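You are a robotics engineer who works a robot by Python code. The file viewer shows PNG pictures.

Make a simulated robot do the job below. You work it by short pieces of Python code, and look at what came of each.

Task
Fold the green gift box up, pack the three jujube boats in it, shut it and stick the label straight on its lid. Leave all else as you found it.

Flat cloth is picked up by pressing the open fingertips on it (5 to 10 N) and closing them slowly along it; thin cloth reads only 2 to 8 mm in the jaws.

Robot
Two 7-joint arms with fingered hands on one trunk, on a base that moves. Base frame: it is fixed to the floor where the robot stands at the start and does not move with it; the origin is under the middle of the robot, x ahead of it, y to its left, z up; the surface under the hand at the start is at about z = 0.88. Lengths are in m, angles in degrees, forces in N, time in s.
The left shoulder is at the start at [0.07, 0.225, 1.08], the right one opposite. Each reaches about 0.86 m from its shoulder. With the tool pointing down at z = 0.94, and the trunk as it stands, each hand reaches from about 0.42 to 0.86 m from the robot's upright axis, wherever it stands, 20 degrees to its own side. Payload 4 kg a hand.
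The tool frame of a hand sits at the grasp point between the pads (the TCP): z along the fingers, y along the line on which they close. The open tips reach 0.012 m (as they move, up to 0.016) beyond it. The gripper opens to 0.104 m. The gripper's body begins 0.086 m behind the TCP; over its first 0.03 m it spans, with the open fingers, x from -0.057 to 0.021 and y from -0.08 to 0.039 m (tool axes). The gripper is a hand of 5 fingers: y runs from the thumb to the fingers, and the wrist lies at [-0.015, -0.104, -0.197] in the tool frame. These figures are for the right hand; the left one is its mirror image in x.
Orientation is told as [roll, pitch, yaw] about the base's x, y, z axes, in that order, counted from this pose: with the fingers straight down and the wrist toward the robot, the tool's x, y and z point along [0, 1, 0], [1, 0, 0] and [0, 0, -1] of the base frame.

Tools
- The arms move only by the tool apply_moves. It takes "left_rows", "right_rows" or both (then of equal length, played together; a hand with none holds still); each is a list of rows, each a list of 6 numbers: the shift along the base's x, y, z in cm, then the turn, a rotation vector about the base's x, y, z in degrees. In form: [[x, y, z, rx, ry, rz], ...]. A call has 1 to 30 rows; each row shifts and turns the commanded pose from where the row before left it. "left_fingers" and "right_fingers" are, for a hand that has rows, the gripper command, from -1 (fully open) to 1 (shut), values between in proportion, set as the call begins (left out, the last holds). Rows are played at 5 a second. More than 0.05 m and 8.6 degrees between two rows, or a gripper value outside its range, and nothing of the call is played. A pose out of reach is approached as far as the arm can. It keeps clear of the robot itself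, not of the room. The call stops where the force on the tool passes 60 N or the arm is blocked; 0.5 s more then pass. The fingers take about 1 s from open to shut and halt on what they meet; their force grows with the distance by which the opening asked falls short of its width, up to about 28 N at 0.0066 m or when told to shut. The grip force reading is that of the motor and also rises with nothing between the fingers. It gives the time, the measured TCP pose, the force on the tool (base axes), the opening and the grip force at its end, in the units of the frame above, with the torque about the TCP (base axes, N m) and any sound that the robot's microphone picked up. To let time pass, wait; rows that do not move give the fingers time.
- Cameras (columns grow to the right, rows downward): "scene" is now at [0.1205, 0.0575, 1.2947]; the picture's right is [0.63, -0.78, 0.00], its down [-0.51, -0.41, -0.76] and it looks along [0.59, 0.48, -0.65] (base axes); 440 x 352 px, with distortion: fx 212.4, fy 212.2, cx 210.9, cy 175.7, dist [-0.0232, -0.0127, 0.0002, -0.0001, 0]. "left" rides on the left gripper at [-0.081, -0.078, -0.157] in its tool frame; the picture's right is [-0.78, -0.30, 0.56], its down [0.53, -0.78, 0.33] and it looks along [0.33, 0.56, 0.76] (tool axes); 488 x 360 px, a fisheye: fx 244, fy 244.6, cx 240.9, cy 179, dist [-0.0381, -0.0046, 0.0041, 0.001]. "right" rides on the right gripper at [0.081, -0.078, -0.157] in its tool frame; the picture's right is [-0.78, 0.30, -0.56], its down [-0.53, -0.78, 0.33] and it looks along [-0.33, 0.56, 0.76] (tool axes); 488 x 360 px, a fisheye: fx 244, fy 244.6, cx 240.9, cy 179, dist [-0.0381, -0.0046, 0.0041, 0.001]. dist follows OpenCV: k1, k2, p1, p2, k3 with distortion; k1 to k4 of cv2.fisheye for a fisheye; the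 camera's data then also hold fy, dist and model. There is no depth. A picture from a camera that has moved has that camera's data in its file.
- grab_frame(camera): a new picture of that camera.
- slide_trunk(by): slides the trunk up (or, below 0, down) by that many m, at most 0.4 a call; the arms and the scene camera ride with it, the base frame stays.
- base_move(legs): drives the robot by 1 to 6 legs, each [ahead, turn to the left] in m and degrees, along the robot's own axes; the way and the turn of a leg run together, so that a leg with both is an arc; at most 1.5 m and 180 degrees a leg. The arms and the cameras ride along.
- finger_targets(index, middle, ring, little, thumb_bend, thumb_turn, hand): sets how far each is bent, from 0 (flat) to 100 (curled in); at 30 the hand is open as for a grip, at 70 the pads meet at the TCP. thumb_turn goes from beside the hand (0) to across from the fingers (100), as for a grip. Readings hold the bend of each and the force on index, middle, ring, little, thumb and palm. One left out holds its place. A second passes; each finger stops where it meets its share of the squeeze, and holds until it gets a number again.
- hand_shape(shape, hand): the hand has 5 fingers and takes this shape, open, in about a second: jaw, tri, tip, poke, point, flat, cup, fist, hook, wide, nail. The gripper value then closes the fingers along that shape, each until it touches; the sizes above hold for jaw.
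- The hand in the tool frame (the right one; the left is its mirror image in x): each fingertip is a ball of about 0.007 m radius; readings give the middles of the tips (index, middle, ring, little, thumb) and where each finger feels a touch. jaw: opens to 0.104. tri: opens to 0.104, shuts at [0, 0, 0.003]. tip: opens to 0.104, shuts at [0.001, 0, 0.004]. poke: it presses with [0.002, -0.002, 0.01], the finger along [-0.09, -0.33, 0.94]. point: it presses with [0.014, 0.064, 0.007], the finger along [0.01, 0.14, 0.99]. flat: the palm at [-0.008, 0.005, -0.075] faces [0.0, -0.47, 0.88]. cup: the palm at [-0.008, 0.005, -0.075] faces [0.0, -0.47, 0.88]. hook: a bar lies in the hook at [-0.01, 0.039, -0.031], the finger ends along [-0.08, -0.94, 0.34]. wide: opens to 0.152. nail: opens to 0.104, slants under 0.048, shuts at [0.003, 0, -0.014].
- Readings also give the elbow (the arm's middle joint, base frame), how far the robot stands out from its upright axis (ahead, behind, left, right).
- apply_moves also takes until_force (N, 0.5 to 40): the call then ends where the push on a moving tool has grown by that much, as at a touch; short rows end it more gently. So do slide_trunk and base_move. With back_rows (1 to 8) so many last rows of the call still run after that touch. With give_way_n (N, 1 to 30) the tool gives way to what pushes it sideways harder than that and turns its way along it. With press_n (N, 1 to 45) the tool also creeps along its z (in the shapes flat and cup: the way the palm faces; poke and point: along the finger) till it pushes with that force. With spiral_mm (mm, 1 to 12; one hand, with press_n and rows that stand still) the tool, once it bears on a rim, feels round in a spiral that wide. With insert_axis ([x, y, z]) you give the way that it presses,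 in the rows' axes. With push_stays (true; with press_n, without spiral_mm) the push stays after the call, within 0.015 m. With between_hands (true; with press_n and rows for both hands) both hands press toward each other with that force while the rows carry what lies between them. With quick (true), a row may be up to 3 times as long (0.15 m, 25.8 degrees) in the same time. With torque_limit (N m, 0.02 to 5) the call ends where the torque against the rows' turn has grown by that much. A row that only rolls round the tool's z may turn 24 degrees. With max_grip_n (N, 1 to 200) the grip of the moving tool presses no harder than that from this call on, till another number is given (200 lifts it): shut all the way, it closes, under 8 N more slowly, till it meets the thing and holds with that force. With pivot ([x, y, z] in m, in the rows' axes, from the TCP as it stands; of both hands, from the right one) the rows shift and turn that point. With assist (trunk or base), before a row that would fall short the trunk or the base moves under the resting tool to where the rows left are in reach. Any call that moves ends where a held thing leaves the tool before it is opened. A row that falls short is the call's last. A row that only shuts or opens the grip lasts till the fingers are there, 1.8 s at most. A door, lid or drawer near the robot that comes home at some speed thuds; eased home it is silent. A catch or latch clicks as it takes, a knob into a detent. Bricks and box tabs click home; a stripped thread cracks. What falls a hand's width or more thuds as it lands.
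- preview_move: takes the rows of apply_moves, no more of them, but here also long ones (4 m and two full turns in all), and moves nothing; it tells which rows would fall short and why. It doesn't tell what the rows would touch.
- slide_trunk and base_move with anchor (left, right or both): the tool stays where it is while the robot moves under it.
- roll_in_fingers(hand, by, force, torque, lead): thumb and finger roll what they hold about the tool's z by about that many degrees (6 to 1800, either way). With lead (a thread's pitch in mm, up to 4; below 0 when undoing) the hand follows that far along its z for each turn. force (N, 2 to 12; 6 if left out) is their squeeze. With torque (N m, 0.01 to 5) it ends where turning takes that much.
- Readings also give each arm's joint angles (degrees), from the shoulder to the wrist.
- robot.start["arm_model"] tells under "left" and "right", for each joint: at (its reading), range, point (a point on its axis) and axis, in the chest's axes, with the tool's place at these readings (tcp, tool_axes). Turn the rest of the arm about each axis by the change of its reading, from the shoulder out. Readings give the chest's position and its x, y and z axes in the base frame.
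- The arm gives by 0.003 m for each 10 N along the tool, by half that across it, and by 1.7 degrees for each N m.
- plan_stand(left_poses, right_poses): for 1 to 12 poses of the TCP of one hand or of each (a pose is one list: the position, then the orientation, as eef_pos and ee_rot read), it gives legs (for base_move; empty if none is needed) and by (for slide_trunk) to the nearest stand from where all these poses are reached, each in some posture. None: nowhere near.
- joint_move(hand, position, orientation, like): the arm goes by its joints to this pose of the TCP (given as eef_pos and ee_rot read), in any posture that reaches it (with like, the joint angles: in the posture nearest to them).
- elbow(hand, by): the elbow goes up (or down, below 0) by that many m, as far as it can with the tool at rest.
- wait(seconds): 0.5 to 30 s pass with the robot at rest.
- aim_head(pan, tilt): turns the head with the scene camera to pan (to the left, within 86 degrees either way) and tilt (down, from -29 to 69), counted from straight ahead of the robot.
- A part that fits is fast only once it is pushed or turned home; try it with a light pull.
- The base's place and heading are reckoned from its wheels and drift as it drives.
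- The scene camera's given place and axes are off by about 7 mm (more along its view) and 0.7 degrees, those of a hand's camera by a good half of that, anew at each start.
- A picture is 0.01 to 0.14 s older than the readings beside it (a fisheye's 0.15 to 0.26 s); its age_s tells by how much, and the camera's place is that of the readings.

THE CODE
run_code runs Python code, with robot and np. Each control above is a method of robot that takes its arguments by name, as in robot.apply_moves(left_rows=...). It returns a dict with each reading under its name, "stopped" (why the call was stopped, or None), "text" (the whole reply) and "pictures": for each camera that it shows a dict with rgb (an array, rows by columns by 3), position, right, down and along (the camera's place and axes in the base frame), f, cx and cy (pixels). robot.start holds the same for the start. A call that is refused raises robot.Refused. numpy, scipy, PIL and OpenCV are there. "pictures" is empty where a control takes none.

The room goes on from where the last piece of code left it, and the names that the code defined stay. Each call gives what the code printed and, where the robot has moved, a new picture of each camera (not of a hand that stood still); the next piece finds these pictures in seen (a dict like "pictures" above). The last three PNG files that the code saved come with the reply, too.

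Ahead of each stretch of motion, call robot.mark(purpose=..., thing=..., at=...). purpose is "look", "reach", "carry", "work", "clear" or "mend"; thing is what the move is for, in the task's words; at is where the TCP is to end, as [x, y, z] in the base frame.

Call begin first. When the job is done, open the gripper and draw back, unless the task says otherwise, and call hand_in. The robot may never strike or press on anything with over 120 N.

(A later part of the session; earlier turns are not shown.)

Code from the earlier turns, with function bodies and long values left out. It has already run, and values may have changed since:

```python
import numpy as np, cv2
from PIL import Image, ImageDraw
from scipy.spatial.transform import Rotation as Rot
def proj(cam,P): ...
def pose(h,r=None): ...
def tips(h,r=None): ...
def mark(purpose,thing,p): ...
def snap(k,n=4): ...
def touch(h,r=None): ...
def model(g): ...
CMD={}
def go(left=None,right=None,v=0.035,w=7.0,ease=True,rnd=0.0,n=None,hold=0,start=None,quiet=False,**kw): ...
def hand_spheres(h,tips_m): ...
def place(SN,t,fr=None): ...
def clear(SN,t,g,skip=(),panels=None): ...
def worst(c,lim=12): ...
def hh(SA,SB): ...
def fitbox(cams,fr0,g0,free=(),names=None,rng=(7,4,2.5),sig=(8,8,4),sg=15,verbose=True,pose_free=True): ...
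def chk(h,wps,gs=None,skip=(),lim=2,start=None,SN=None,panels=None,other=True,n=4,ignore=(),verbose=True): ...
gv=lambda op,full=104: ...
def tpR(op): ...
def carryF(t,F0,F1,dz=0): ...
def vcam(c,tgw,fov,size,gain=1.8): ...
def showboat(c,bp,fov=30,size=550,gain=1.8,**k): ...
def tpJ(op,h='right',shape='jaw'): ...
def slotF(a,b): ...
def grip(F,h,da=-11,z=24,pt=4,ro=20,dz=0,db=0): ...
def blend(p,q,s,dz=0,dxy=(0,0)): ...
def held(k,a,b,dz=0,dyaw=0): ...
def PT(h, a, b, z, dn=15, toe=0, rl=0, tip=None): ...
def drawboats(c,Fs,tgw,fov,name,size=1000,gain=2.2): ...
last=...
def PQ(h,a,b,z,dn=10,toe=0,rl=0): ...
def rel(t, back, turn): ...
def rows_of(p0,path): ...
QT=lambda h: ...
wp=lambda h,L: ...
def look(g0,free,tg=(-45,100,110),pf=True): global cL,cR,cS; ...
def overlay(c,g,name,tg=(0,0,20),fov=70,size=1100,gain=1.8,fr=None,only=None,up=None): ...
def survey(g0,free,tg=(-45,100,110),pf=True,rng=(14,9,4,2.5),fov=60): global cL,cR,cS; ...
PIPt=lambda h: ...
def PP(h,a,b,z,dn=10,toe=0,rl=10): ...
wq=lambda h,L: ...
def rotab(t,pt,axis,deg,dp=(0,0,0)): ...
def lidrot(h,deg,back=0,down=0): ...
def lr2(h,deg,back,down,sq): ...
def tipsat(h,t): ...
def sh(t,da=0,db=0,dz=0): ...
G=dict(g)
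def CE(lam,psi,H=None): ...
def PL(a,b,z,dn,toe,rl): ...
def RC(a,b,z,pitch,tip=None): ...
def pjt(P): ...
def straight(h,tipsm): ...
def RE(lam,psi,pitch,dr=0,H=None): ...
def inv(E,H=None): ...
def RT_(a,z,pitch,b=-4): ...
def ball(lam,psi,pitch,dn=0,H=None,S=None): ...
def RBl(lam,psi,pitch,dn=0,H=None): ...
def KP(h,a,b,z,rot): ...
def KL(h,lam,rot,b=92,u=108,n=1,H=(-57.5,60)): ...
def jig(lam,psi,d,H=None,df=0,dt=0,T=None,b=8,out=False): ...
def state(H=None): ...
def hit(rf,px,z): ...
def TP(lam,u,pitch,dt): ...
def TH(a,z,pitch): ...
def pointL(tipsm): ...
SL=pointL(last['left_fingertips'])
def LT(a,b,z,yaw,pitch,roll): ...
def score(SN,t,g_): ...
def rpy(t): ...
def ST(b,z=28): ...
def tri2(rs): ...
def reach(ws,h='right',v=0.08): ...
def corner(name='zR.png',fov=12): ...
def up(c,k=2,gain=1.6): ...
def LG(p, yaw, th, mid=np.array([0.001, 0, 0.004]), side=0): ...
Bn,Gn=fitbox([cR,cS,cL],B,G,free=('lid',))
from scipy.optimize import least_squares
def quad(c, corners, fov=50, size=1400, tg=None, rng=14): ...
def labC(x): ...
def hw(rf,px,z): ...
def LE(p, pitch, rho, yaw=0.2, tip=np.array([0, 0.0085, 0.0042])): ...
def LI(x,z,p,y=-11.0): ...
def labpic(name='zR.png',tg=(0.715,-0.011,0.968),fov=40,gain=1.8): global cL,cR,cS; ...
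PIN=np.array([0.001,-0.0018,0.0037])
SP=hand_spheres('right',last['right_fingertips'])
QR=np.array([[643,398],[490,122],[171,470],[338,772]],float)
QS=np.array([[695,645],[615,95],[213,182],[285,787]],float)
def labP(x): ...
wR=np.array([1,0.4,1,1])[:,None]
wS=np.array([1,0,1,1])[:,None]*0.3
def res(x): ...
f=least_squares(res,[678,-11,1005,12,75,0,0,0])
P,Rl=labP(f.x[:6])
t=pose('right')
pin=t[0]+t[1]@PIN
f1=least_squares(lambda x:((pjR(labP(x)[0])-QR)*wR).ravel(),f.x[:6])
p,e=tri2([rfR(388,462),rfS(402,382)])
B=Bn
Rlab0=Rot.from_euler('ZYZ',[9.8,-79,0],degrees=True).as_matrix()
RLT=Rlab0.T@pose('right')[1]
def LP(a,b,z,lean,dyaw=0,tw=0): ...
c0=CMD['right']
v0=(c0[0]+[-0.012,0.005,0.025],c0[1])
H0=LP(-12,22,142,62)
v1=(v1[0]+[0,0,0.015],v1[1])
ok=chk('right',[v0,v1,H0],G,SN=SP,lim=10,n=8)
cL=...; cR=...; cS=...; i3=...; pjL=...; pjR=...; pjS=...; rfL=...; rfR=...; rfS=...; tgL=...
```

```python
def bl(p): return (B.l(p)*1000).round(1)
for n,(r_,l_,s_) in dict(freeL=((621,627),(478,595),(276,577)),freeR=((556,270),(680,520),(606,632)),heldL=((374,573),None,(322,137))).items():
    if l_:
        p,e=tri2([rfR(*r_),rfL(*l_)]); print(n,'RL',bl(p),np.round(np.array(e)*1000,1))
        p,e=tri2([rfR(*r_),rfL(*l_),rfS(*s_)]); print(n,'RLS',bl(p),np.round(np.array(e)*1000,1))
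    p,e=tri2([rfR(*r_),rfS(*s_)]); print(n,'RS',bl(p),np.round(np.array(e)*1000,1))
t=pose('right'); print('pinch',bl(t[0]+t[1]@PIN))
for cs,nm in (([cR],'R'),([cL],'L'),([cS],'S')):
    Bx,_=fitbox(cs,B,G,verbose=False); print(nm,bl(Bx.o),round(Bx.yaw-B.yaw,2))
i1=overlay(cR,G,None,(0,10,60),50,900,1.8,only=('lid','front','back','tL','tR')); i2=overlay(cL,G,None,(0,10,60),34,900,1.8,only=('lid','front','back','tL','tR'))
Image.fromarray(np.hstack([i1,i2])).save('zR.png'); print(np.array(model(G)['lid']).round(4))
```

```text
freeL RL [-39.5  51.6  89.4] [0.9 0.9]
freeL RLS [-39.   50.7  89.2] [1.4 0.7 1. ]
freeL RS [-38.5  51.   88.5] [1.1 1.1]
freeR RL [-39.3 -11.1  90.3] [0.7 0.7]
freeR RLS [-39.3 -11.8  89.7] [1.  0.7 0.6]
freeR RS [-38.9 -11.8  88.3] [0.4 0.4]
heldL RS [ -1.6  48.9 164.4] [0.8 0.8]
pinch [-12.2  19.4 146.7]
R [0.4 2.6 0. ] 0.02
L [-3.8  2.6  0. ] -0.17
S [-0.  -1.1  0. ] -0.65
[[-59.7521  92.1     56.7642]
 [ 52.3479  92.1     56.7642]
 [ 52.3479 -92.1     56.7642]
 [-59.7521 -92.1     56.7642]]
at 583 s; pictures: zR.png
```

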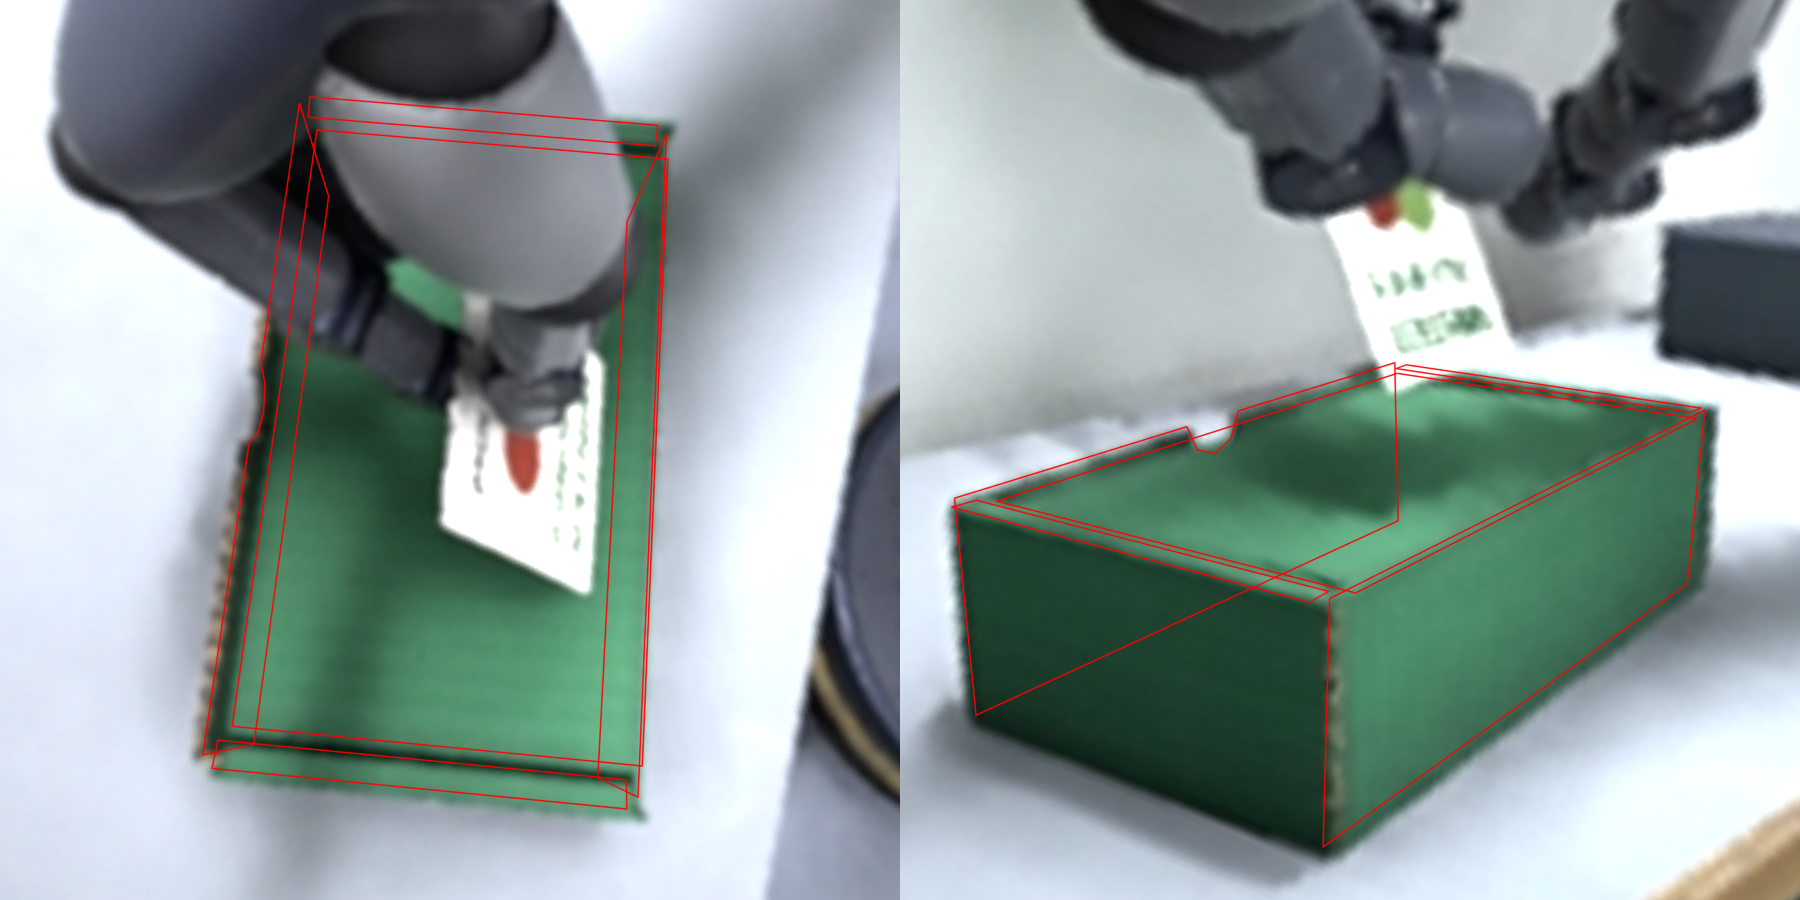

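```python
t=pose('right'); c0=CMD['right']; offL=B.l(t[0]+t[1]@PIN)*1000-B.l(c0[0]+c0[1]@PIN)*1000; print(offL)
def LQ(a,z,lean,b=23.4): return LP(a-0.3*offL[0],b-0.6*offL[1],z-0.5*offL[2],lean)
A=[LQ(-16,128,62),LQ(-16,117,62),LQ(-9,112.5,61),LQ(-2.4,107.4,60)]
print(reach(A+[LQ(8,94.7,59),LQ(13.9,79.7,58),LQ(16.4,70,57)]))
mark('carry','label',A[-1])
r=go(right=A,v=0.005,w=3,rnd=0.002,start='cmd',hold=1,until_force=6)
if r['stopped']: CMD['right']=pose('right')
def lidpic(tg=(-10,22,70)):
    global cR,cS,cL,pjR,rfR,pjL,rfL,pjS,rfS
    cR=snap('right'); cS=snap('scene'); cL=snap('left'); tgL=B.w(np.array(tg)/1000)
    i1,pjR,rfR=vcam(cR,tgL,40,900,1.5); i2,pjL,rfL=vcam(cL,tgL,22,900,1.5); i3,pjS,rfS=vcam(cS,tgL,14,900,1.2)
    Tq=np.array([B.w(np.array(p)/1000) for p in ((-43,54,59.5),(-43,-6,59.5),(37,-6,57),(37,54,57))])
    for im,pj in ((i1,pjR),(i2,pjL),(i3,pjS)):
        for p in pj(Tq): cv2.circle(im,tuple(p.astype(int)),4,(255,0,0),1)
    Image.fromarray(np.hstack([i1,i2])).save('zR.png'); Image.fromarray(i3).save('zS.png'); t=pose('right'); print('pinch',bl(t[0]+t[1]@PIN),tips('right')[[0,4]].round(1))
lidpic()
```

```text
[-0.2385052  -2.56972105  4.71150537]
every row is in reach
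t 586.0 stopped None
L box [-97.2 195.7 164.1] rpy [  63.5    4.2 -112.2] F [-0.7  0.6  0.2] gap 0.0001 point bend [29.0, 100.0, 100.0, 100.0, 98.0, 87.0] ff [0.0, 0.0, 0.0, 0.0, 0.0, 0.0]
R box [  1.4  19.9 110.5] rpy [  6.6  24.4 -10.2] F [ 0.3 -0.2  0.7] gap 0.0 tip bend [69.0, 100.0, 100.0, 100.0, 70.0, 100.0] ff [8.9, 0.1, 0.1, 0.0, 8.8, 0.1]
  | right_touch: [[0.0015, 0.0, 0.0039], -, -, -, [0.0015, -0.0011, 0.0026]] | right joints allow a turn about the tool's z of: [20.0, -80.0]
pinch [ -1.4  21.8 108. ] [[  4.   22.5 105.4]
 [ -5.3  21.  111.3]]
at 586 s; pictures: scene, right, zR.png, zS.png
```

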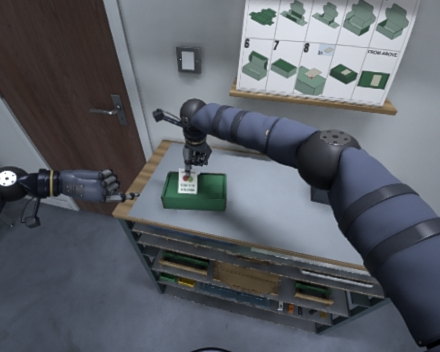

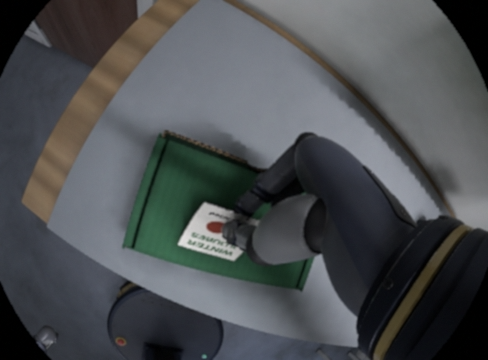

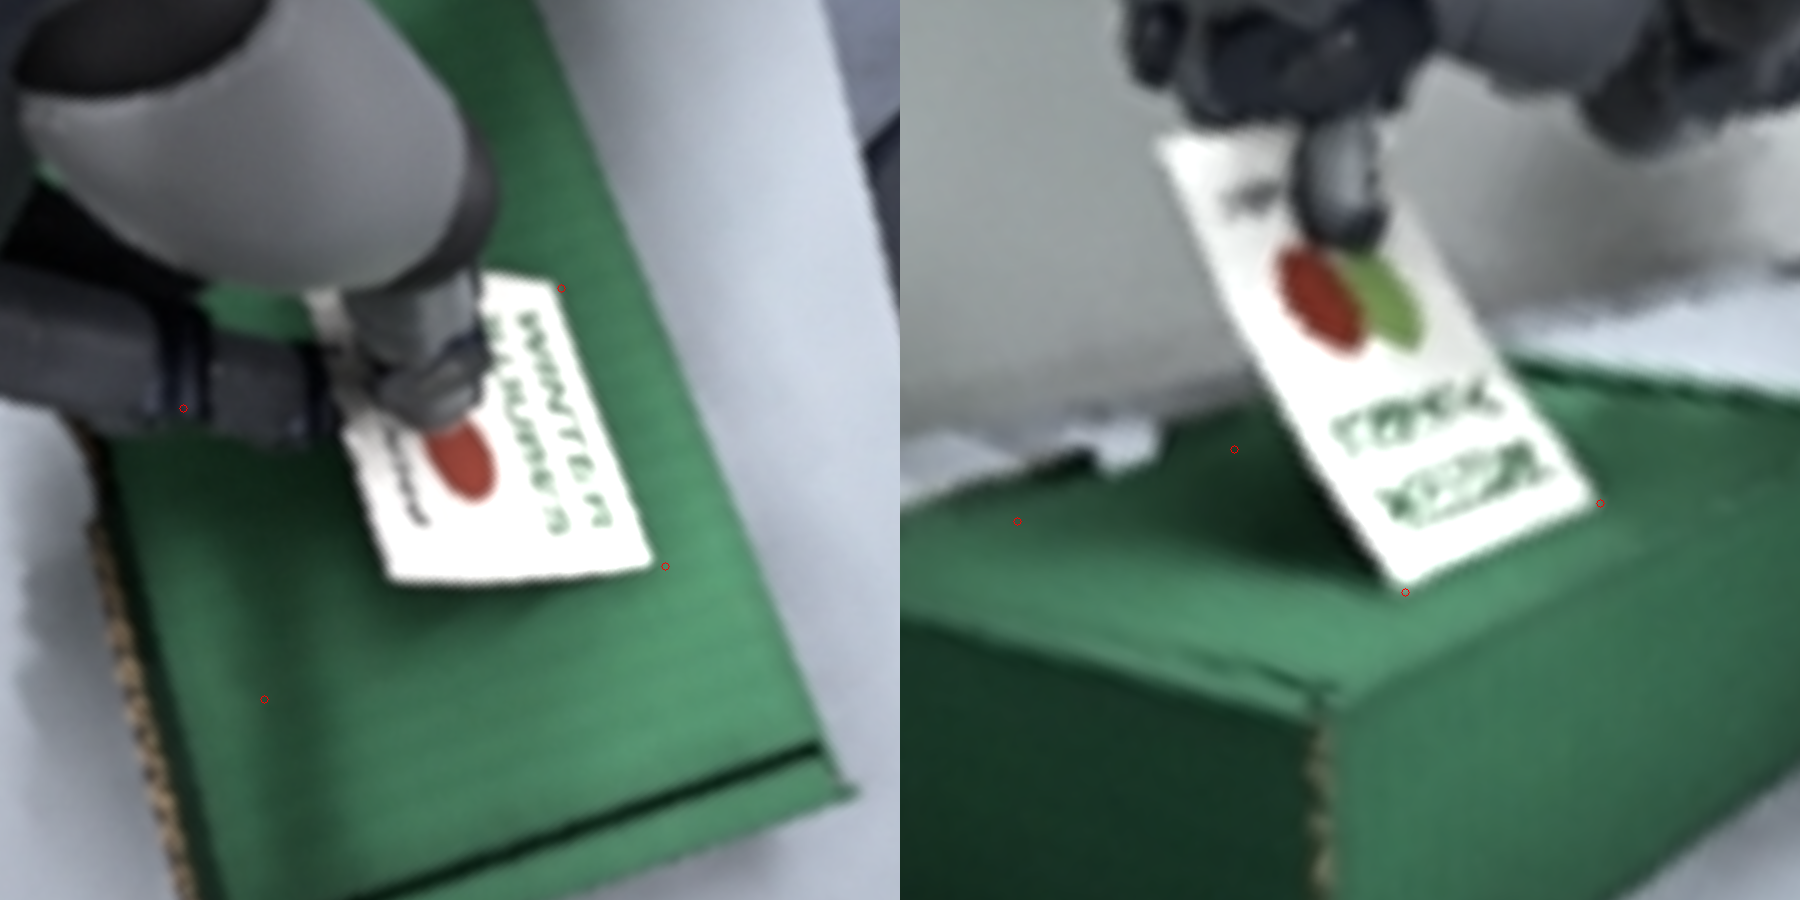

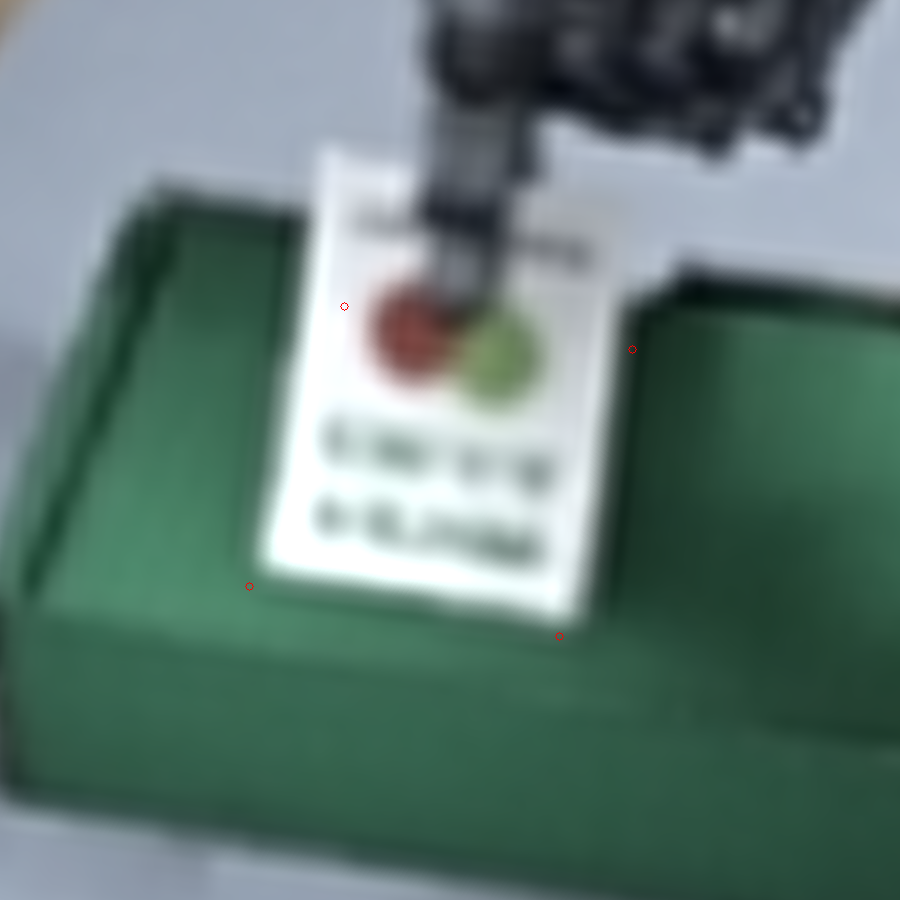

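```python
A=[LQ(8.5,94.7,59),LQ(14.6,80,58),LQ(17.2,70.5,57)]
print(worst(clear(SP,A[-1],G),25),reach(A))
mark('carry','label',A[-1])
r=go(right=A,v=0.005,w=3,rnd=0.002,start='cmd',hold=1,until_force=3)
if r['stopped']: CMD['right']=pose('right')
lidpic()
```

```text
{'lid': (1.1, 'index3'), 'flap': (16.3, 'index2'), 'front': (18.2, 'middle1')} every row is in reach
t 588.6 stopped None
L box [-97.2 196.1 163.9] rpy [  63.5    4.2 -112.2] F [0.5 0.3 0.1] gap 0.0001 point bend [29.0, 100.0, 100.0, 100.0, 98.0, 87.0] ff [0.1, 0.1, 0.0, 0.1, 0.1, 0.0]
R box [19.2 18.7 72.2] rpy [  6.1  27.7 -10.4] F [-0.8  0.6 -0.6] gap 0.0 tip bend [69.0, 100.0, 100.0, 100.0, 70.0, 100.0] ff [9.3, 0.1, 0.0, 0.0, 8.9, 0.0]
  | right_touch: [[0.0007, 0.0002, 0.0045], -, -, -, [0.0013, -0.0013, 0.0031]] | right joints allow a turn about the tool's z of: [0.0, -60.0]
pinch [16.2 20.7 69.9] [[21.4 21.4 67. ]
 [12.6 19.8 73.4]]
at 589 s; pictures: scene, right, zR.png, zS.png
```

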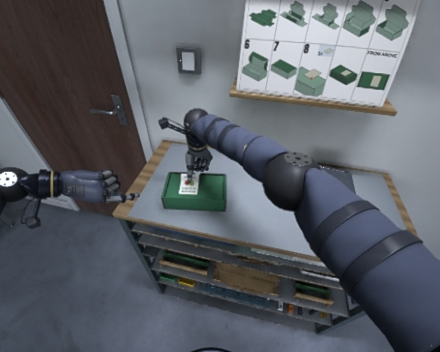

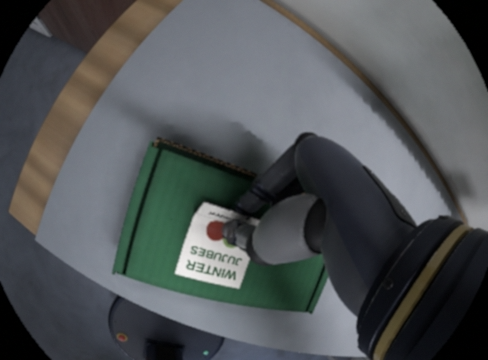

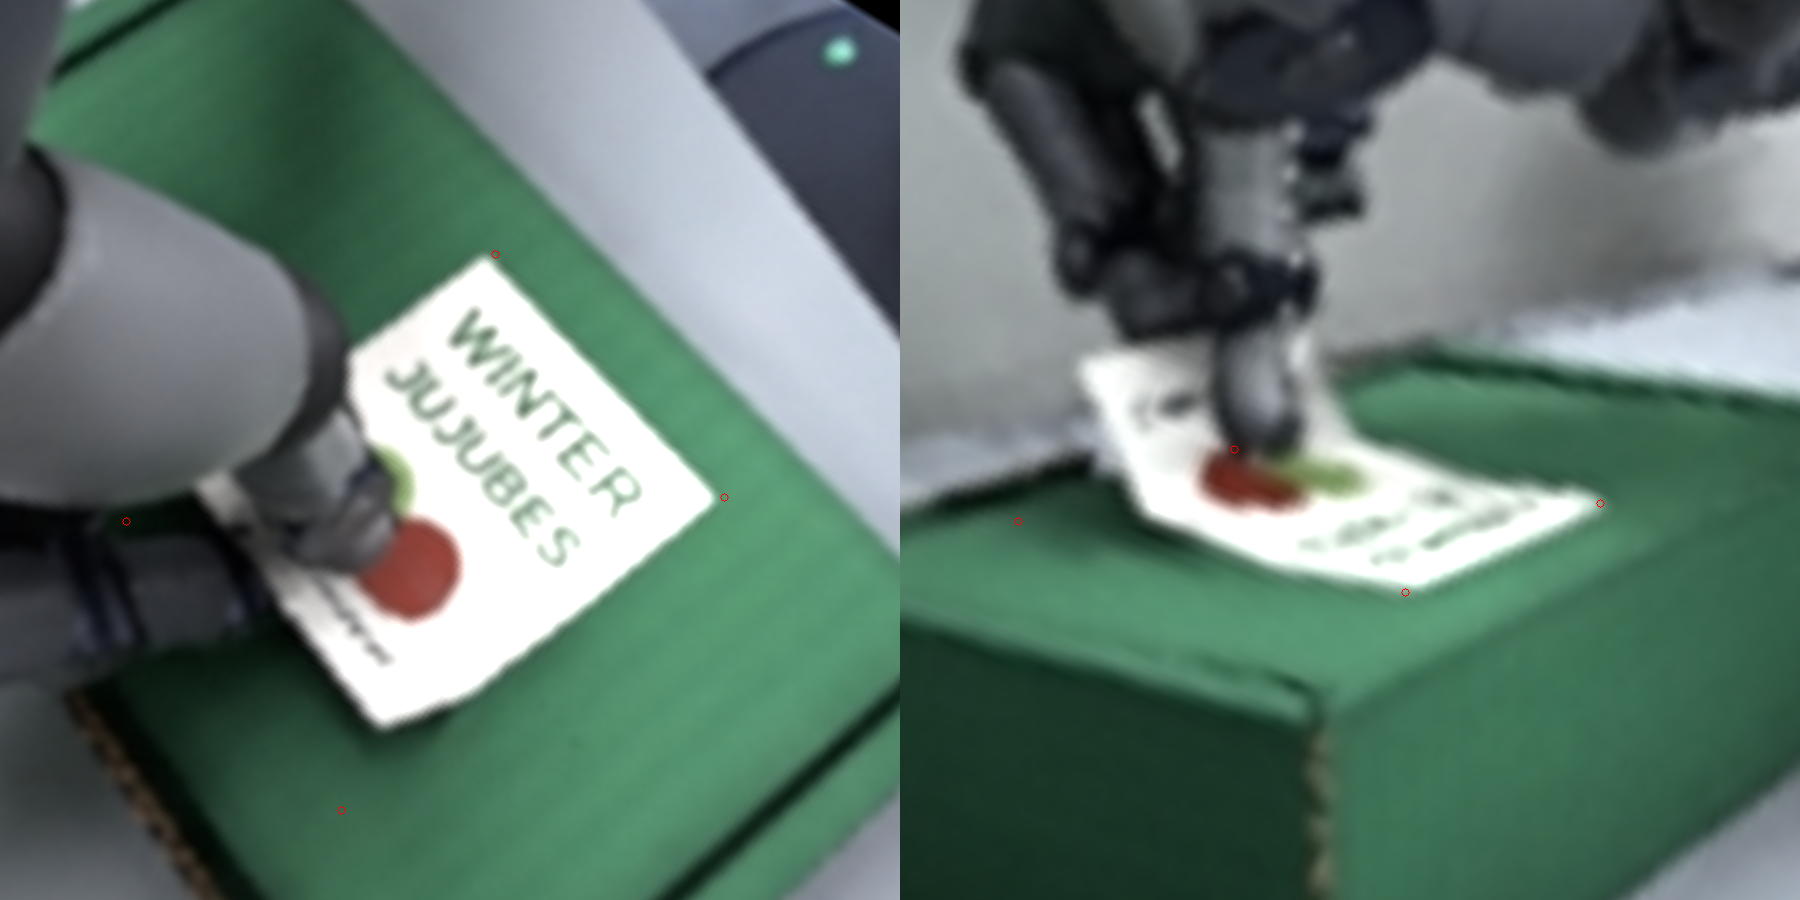

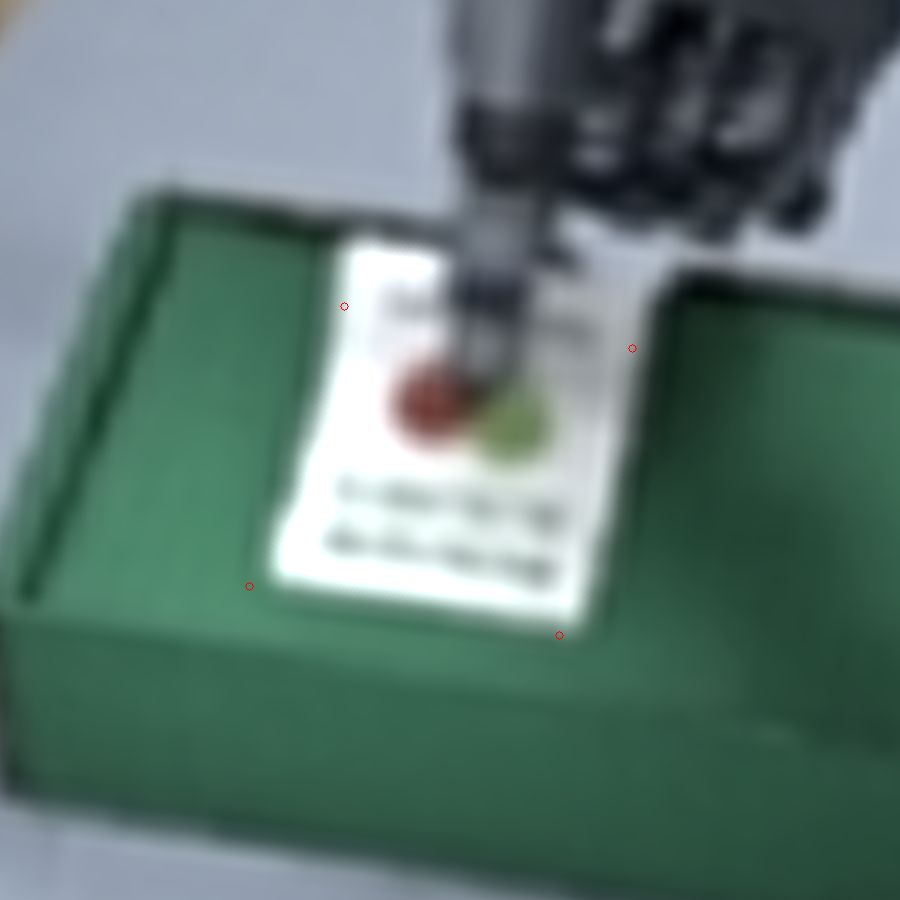

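```python
def topview(c,z=60,a=(-75,70),b=(-115,115),s=6,gain=1.0,zf=None):
    A_,B_=np.meshgrid(np.arange(a[1],a[0],-1/s),np.arange(b[1],b[0],-1/s),indexing='ij')
    Z=np.full_like(A_,z) if zf is None else zf(A_)
    P=(np.stack([A_,B_,Z],-1).reshape(-1,3)/1000)@B.R.T+B.o
    uv=proj(c,P).reshape(A_.shape+(2,)).astype(np.float32)
    im=cv2.remap(np.asarray(c['rgb'],np.float32),uv[...,0],uv[...,1],cv2.INTER_CUBIC)*gain
    return im,(lambda u,v:(a[1]-v/s,b[1]-u/s)),(lambda a_,b_:((b[1]-b_)*s,(a[1]-a_)*s))
def edge(im,inv_,p,q,ch=0,rng=3.0,s=6,sign=1):
    # line through the strongest step across p-q (box mm); returns angle (deg) off the given direction and mean offset
    g=cv2.GaussianBlur(im[...,ch] if ch<3 else im.sum(2),(0,0),2); p=np.array(p,float); q=np.array(q,float); L=np.linalg.norm(q-p); d=(q-p)/L; n=np.array([-d[1],d[0]]); o=[]
    for t_ in np.arange(0,L,1.0):
        ks=np.arange(-rng,rng,0.05); S_=p+t_*d+ks[:,None]*n; u,v=inv_(S_[:,0],S_[:,1]); val=cv2.remap(g,u.astype(np.float32)[None],v.astype(np.float32)[None],cv2.INTER_CUBIC)[0]
        dv=np.abs(np.convolve(np.gradient(val),np.ones(15)/15,'same')); dv[:8]=dv[-8:]=0; w=np.clip(dv-0.6*dv.max(),0,None); o.append((t_,(w*ks).sum()/w.sum()))
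    o=np.array(o); k=np.polyfit(o[:,0],o[:,1],1); return round(np.degrees(np.arctan(k[0])),2),(p+d*L/2+n*np.polyval(k,L/2)).round(1),round(float(np.std(o[:,1]-np.polyval(k,o[:,0]))),2)
im,fw,inv_=topview(cR,zf=lambda A_:60.5-(A_+60)*0.03)
print('free edge',edge(im,inv_,(-41.5,-3),(-41.5,49)))
print('left edge',edge(im,inv_,(-38,53),(-12,53)))
print('right edge',edge(im,inv_,(-38,-7),(-16,-7)))
print('hinge',edge(im,inv_,(-60,-80),(-60,85),ch=2))
Image.fromarray(np.clip(im*1.5,0,255).astype(np.uint8)).save('zR.png')
```

```text
free edge (np.float64(0.48), array([-41.3,  23. ]), 0.07)
left edge (np.float64(0.05), array([-25. ,  53.2]), 0.07)
right edge (np.float64(0.67), array([-27. ,  -6.8]), 0.07)
hinge (np.float64(0.02), array([-58. ,   2.5]), 0.05)
at 589 s; pictures: zR.png
```

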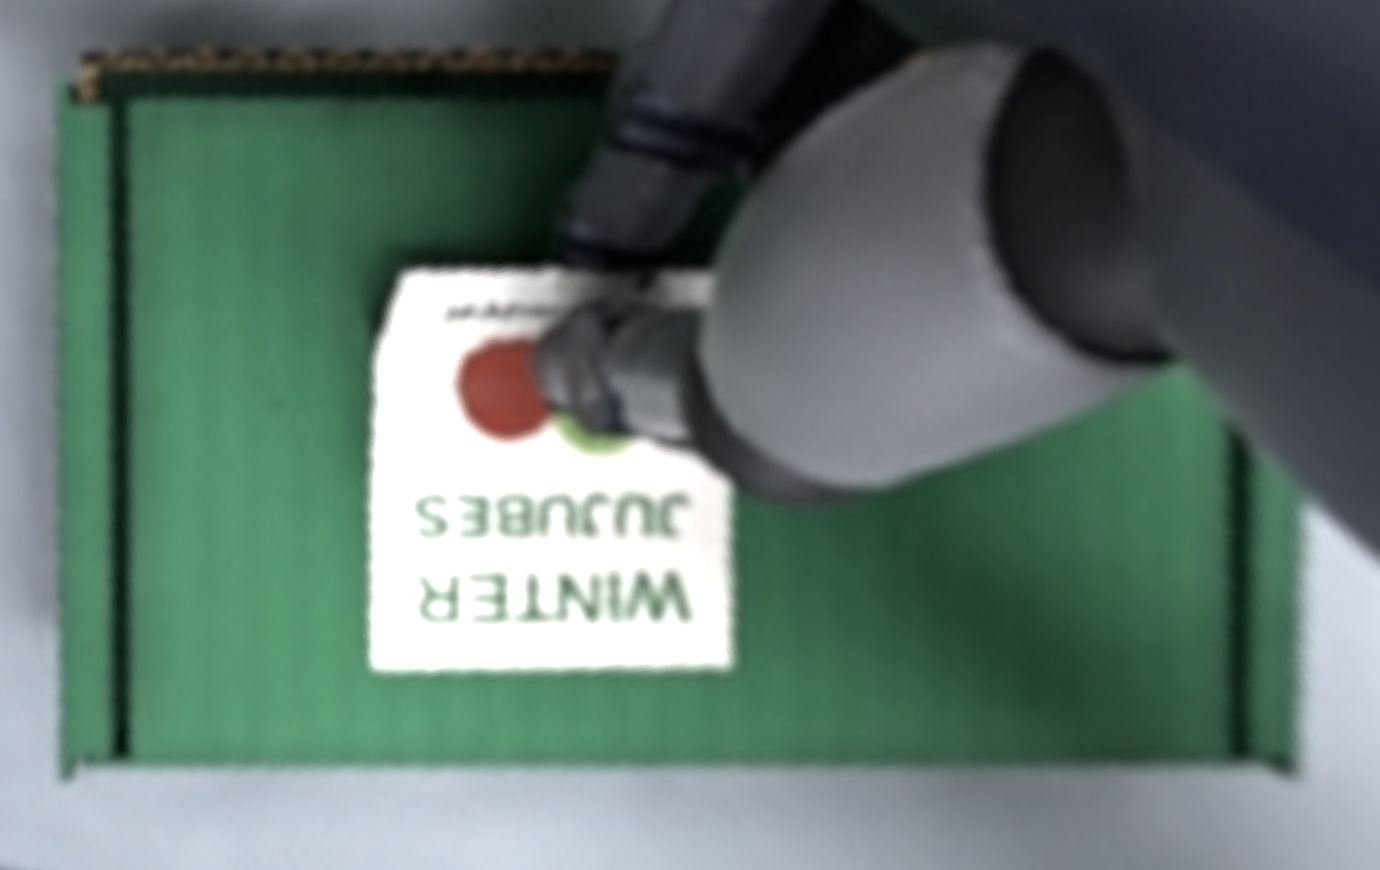

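```python
for LB in ((35,25,14),(40,30,14),(45,30,14),(40,35,25),(50,35,14)):
    Lw=[PL(-60,60,112,*LB),PL(-29,23,82,*LB),PL(-29,23,66,*LB)]
    print(LB,reach(Lw,'left'),worst(clear(SL,Lw[-1],G),25),hh(place(SL,Lw[-1]),place(SP,pose('right'))))
    chk('left',Lw[:2],G,SN=SL,lim=5)
```

```text
(35, 25, 14) every row is in reach {'lid': (1.7, 'index3'), 'wL': (3.9, 'thumb2'), 'iL': (4.8, 'thumb2'), 'tL': (5.3, 'thumb2'), 'sL': (6.2, 'thumb2'), 'ebL': (9.1, 'thumb2'), 'back': (16.7, 'index2')} (26.7, 'index3', 'thumb3')
clear {}
(40, 30, 14) every row is in reach {'lid': (0.2, 'thumb2'), 'wL': (0.6, 'thumb2'), 'iL': (1.4, 'thumb2'), 'tL': (2.1, 'thumb2'), 'sL': (2.7, 'thumb2'), 'ebL': (5.7, 'thumb2'), 'back': (18.1, 'index2')} (26.7, 'index3', 'thumb3')
clear {}
(45, 30, 14) every row is in reach {'lid': (0.2, 'thumb2'), 'wL': (0.7, 'thumb2'), 'iL': (1.5, 'thumb2'), 'tL': (2.2, 'thumb2'), 'sL': (2.8, 'thumb2'), 'ebL': (5.8, 'thumb2'), 'back': (19.4, 'index2')} (26.7, 'index3', 'thumb3')
clear {}
(40, 35, 25) every row is in reach {'lid': (1.7, 'index3'), 'wL': (5.7, 'thumb2'), 'iL': (6.7, 'thumb2'), 'tL': (7.2, 'thumb2'), 'sL': (8.2, 'thumb2'), 'ebL': (14.2, 'thumb2'), 'back': (18.7, 'index2')} (26.7, 'index3', 'thumb3')
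clear {}
(50, 35, 14) every row is in reach {'lid': (-3.9, 'thumb2'), 'wL': (-3.8, 'thumb2'), 'iL': (-3.4, 'thumb2'), 'tL': (-2.4, 'thumb2'), 'sL': (-2.3, 'thumb2'), 'ebL': (2.1, 'thumb2'), 'back': (20.6, 'index2')} (26.7, 'index3', 'thumb3')
clear {}
at 589 s; pictures: scene
```

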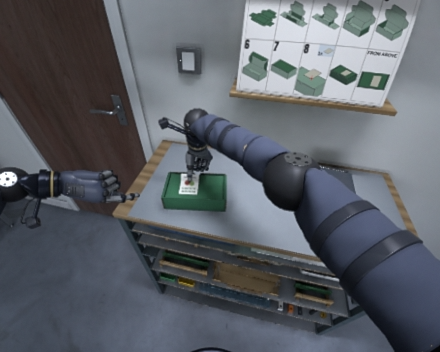

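```python
def nonidx(SN,t):
    c=clear(SN,t,G); return c
for LB in ((35,20,35),(40,20,40),(45,20,45),(40,15,55),(50,15,55),(45,10,30)):
    Lw=[PL(-60,60,112,*LB),PL(-29,23,82,*LB),PL(-29,23,66,*LB)]
    print(LB,reach(Lw,'left')[:50],worst(clear(SL,Lw[-1],G),25),hh(place(SL,Lw[-1]),place(SP,pose('right'))), [bl(Lw[-1][0]+Lw[-1][1]@np.array(v)) for v in (last['left_fingertips'][4],[0.015,-0.104,-0.197],[-0.081,-0.078,-0.157])])
t=pose('right'); print('right wrist, cam',bl(t[0]+t[1]@np.array([-0.015,-0.104,-0.197])),bl(t[0]+t[1]@np.array([0.081,-0.078,-0.157])))
```

```text
(35, 20, 35) every row is in reach {'lid': (1.7, 'index3'), 'back': (17.5, 'index2'), 'wL': (23.4, 'thumb2')} (26.7, 'index3', 'thumb3') [array([-33.3,  58.7,  86.4]), array([-78.1, 203.1, 245.8]), array([-91.5, 221.2, 141. ])]
(40, 20, 40) every row is in reach {'lid': (1.7, 'index3'), 'back': (19.1, 'index2')} (26.7, 'index3', 'thumb3') [array([-30.3,  57.4,  88.8]), array([-58.6, 192.9, 259.4]), array([-76.9, 218.5, 157. ])]
(45, 20, 45) every row is in reach {'lid': (1.7, 'index3'), 'back': (20.7, 'index2')} (20.4, 'ring1', 'thumb1') [array([-27.1,  56. ,  90.9]), array([-38.1, 182. , 270.5]), array([-60.6, 214.8, 171. ])]
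(40, 15, 55) every row is in reach {'lid': (1.7, 'index3'), 'back': (19.5, 'index2')} (24.8, 'ring2', 'thumb1') [array([-29.5,  50.9,  96.5]), array([-61.6, 143.6, 293.1]), array([-68.4, 194.8, 199.2])]
(50, 15, 55) every row is in reach {'lid': (1.7, 'index3'), 'back': (21.7, 'index3')} (0.1, 'wrist', 'cam') [array([-24.1,  50.9,  96.1]), array([-21.6, 143.6, 295.3]), array([-44.7, 194.8, 204. ])]
(45, 10, 30) every row is in reach {'lid': (1.7, 'index3'), 'back': (20.2, 'index2')} (26.0, 'ring1', 'thumb1') [array([-35.5,  56.6,  89.1]), array([-73.2, 185.3, 263.2]), array([-110.2,  203.4,  164.2])]
right wrist, cam [ 11.  -16.2 292.6] [ 38.   80.2 254.3]
at 589 s; pictures: scene
```

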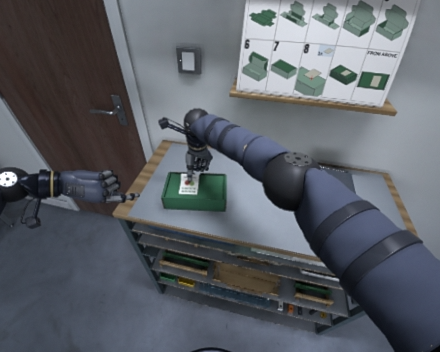

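```python
LB=(38,20,36)
Lw=[PL(-62,62,110,*LB),PL(-29,24,80,*LB),PL(-29,24,71,*LB)]
ok=chk('left',Lw,G,SN=SL,lim=4)
if ok:
    mark('reach','label',Lw[-1])
    r=go(left=Lw,v=0.028,w=6,rnd=0.008,start='cmd',quiet=True)
    print(tips('left')[0].round(1))
    mark('work','label',PL(-29,24,64,*LB))
    r=go(left=[PL(-29,24,58,*LB)],v=0.002,ease=False,start='cmd',hold=1,until_force=5)
    if r['stopped']: CMD['left']=None
    print(tips('left')[0].round(1),touch('left'),r.get('sound'))
    lidpic()
```

```text
clear {'lid': (6.7, 'index3', 2)}
[-28.7  27.5  68.1]
t 592.3 stopped stopped in row 5 (left hand): the force on the tool changed by as much as was asked; the commanded pose now lies on the row's line, as far along as the tool got
L box [11.3 64.3 94.5] rpy [  53.    16.7 -127.5] F [0.4 0.5 2.5] gap 0.096 point bend [29.0, 100.0, 100.0, 100.0, 98.0, 87.0] ff [3.0, 0.0, 0.0, 0.0, 0.0, 0.1]
R box [19.2 18.3 72.5] rpy [  6.1  27.6 -10.6] F [ 0.2 -0.3  1. ] gap 0.0 tip bend [69.0, 100.0, 100.0, 100.0, 71.0, 100.0] ff [9.2, 0.0, 0.0, 0.0, 9.3, 0.0]
  | left_touch: [[-0.0175, 0.068, 0.0048], -, -, -, -] | right_touch: [[0.0003, 0.0, 0.0041], -, -, -, [0.0015, -0.0007, 0.0034]] | left joints allow a turn about the tool's z of: [190.0, -260.0] | stopped in row 5 (left hand): the force on the tool changed by as much as was asked; the commanded pose now lies on the row's line, as far along as the tool got
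[-29.2  25.   66.3] [(0, 'box', [-30.7, 20.6, 58.8], 'rel', [-1.5, -4.5, -7.5])] None
pinch [16.3 20.2 70.2] [[21.6 20.9 67.3]
 [12.6 19.4 73.7]]
at 592 s; pictures: scene, left, zR.png, zS.png
```

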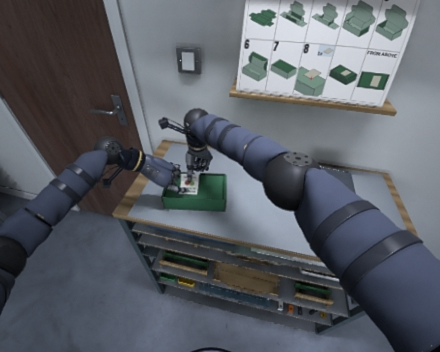

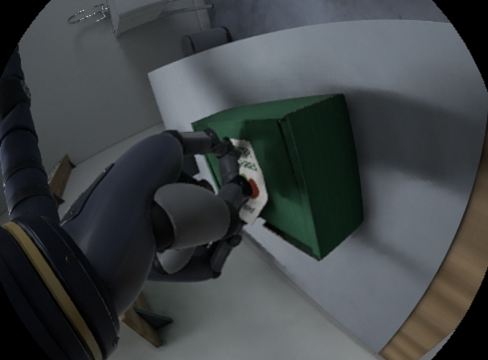

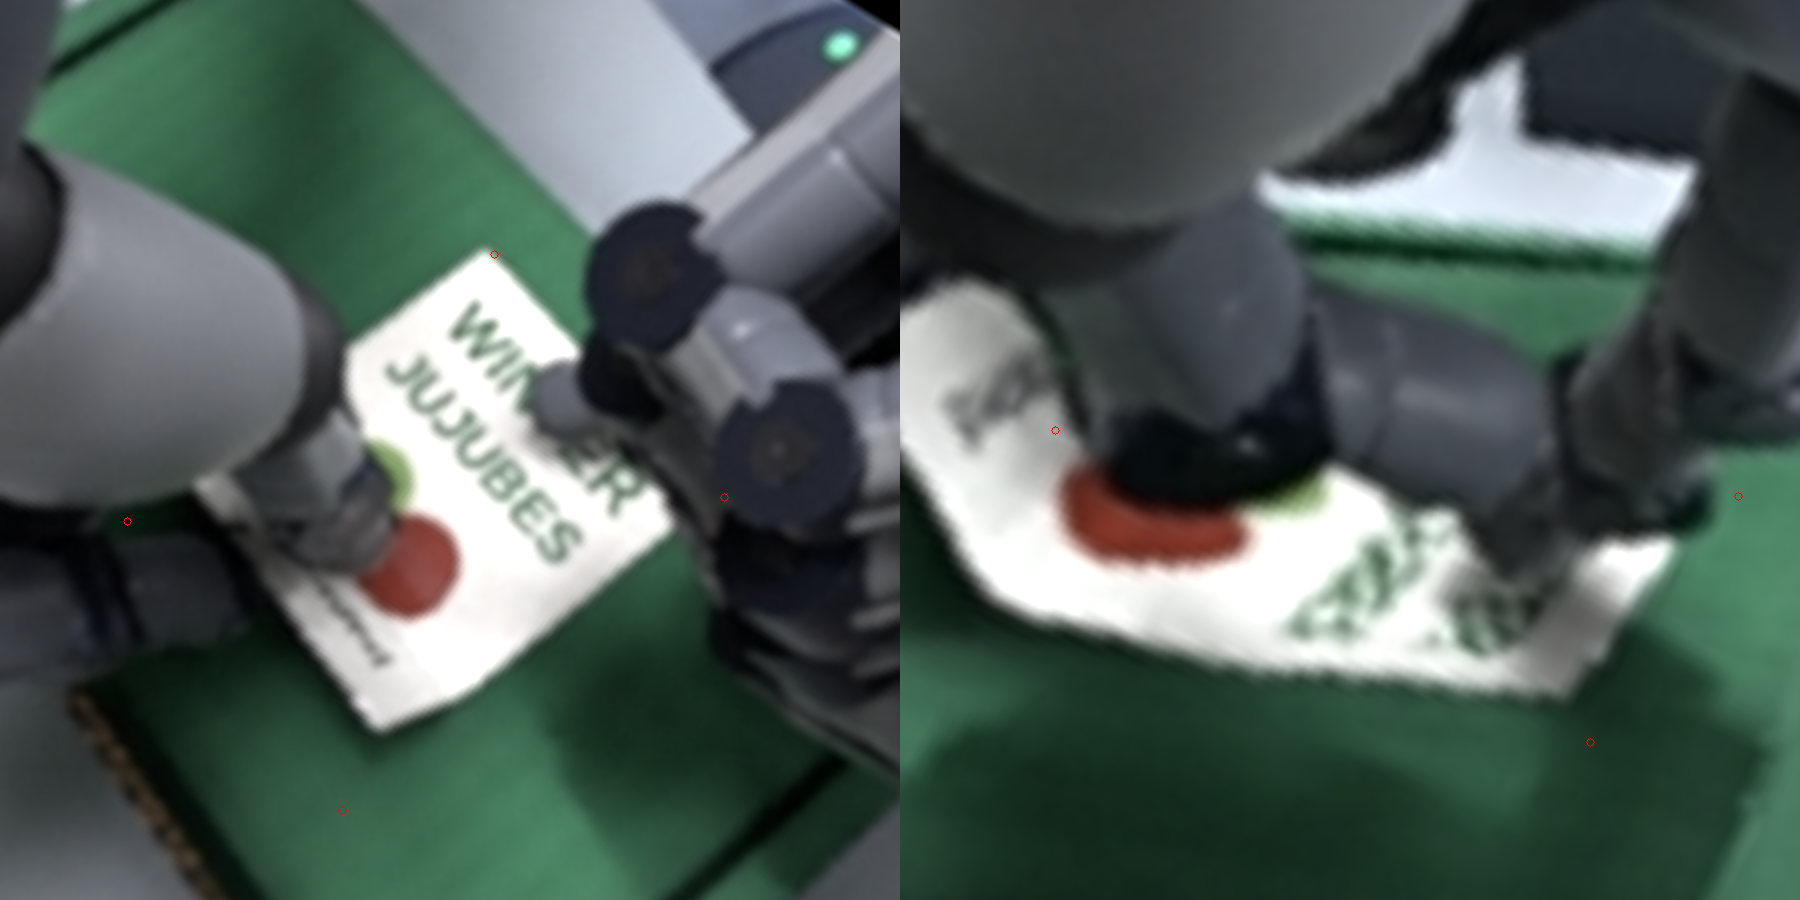

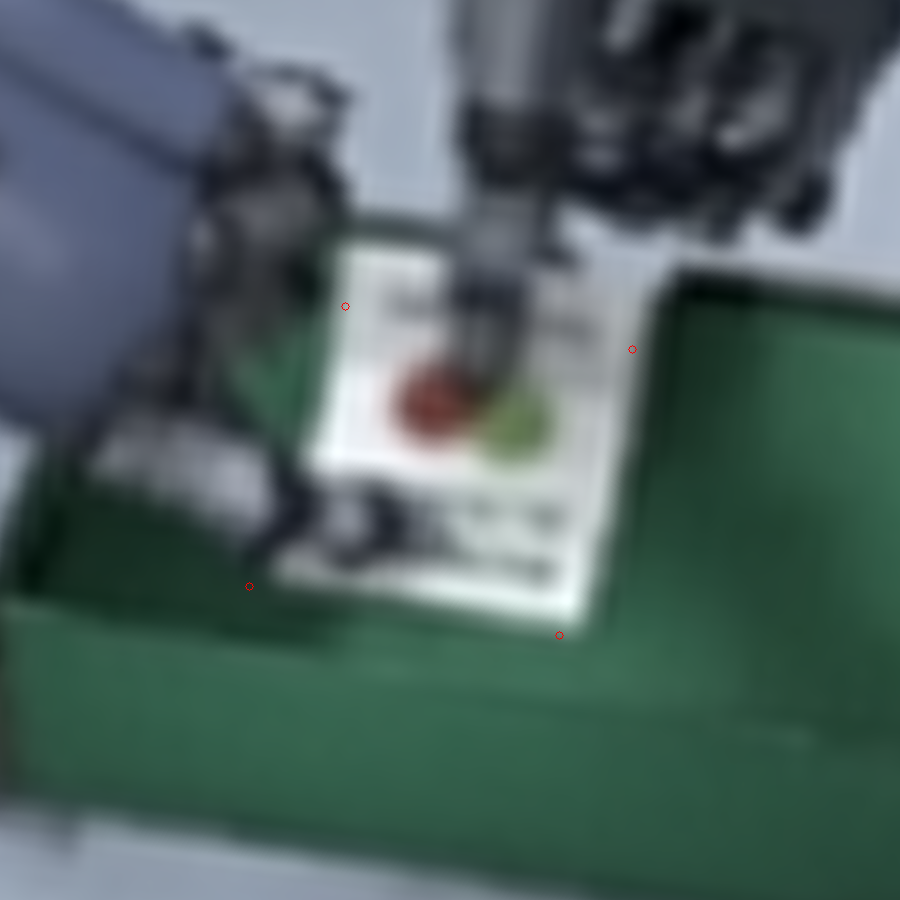

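```python
CMD['left']=pose('left')
T14=tpR(14); S14=hand_spheres('right',T14)
def LX(a,z,lean,b=22):
    R=Rot.from_euler('ZYZ',[B.yaw,-lean,0],degrees=True).as_matrix()@RLT
    return (B.w(np.array([a,b,z])/1000)-R@T14[0],R)
A=[LX(30,69,62),LX(42,71,68),LX(54,73,72)]
for t in A: print([bl(t[0]+t[1]@T14[i]) for i in (0,4)],worst(clear(S14,t,G),10),hh(place(S14,t),place(SL,pose('left'))))
print(reach(A))
mark('clear','label',A[-1])
r=go(right=A,v=0.006,w=3,rnd=0.002,start='cmd',right_fingers=gv(0.014,0.104),hold=1)
lidpic((0,22,60))
```

```text
[array([30., 22., 69.]), array([ 4.5, 26.4, 80.9])] {'lid': (4.7, 'index3')} (18.8, 'thumb2', 'ring1')
[array([42., 22., 71.]), array([15.4, 26.4, 80.2])] {'lid': (6.7, 'index3'), 'flap': (8.7, 'index3')} (23.2, 'thumb1', 'ring1')
[array([54., 22., 73.]), array([26.8, 26.4, 80.3])] {'front': (7.9, 'index3'), 'flap': (8.0, 'index3'), 'lid': (8.8, 'index3')} (29.8, 'thumb1', 'ring1')
every row is in reach
t 594.6 stopped None
L box [10.2 64.7 95.2] rpy [  52.7   16.7 -127.6] F [-0.6 -0.6  1. ] gap 0.096 point bend [30.0, 100.0, 100.0, 100.0, 98.0, 87.0] ff [2.2, 0.1, 0.0, 0.0, 0.1, 0.0]
R box [39.7 21.  82.2] rpy [ 8.9 12.9 -9.4] F [ 0.6 -0.1  0.3] gap 0.0159 tip bend [65.0, 93.0, 95.0, 96.0, 63.0, 100.0] ff [0.6, 0.0, 0.0, 0.0, 0.0, 0.1]
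  | left_touch: [[-0.0172, 0.0669, 0.0044], -, -, -, -] | right_touch: [[0.0, 0.0082, 0.0014], -, -, -, -] | right joints allow a turn about the tool's z of: [20.0, -70.0]
pinch [37.5 22.9 79.2] [[51.3 20.9 75.8]
 [24.5 23.6 83.3]]
at 595 s; pictures: scene, right, zR.png, zS.png
```

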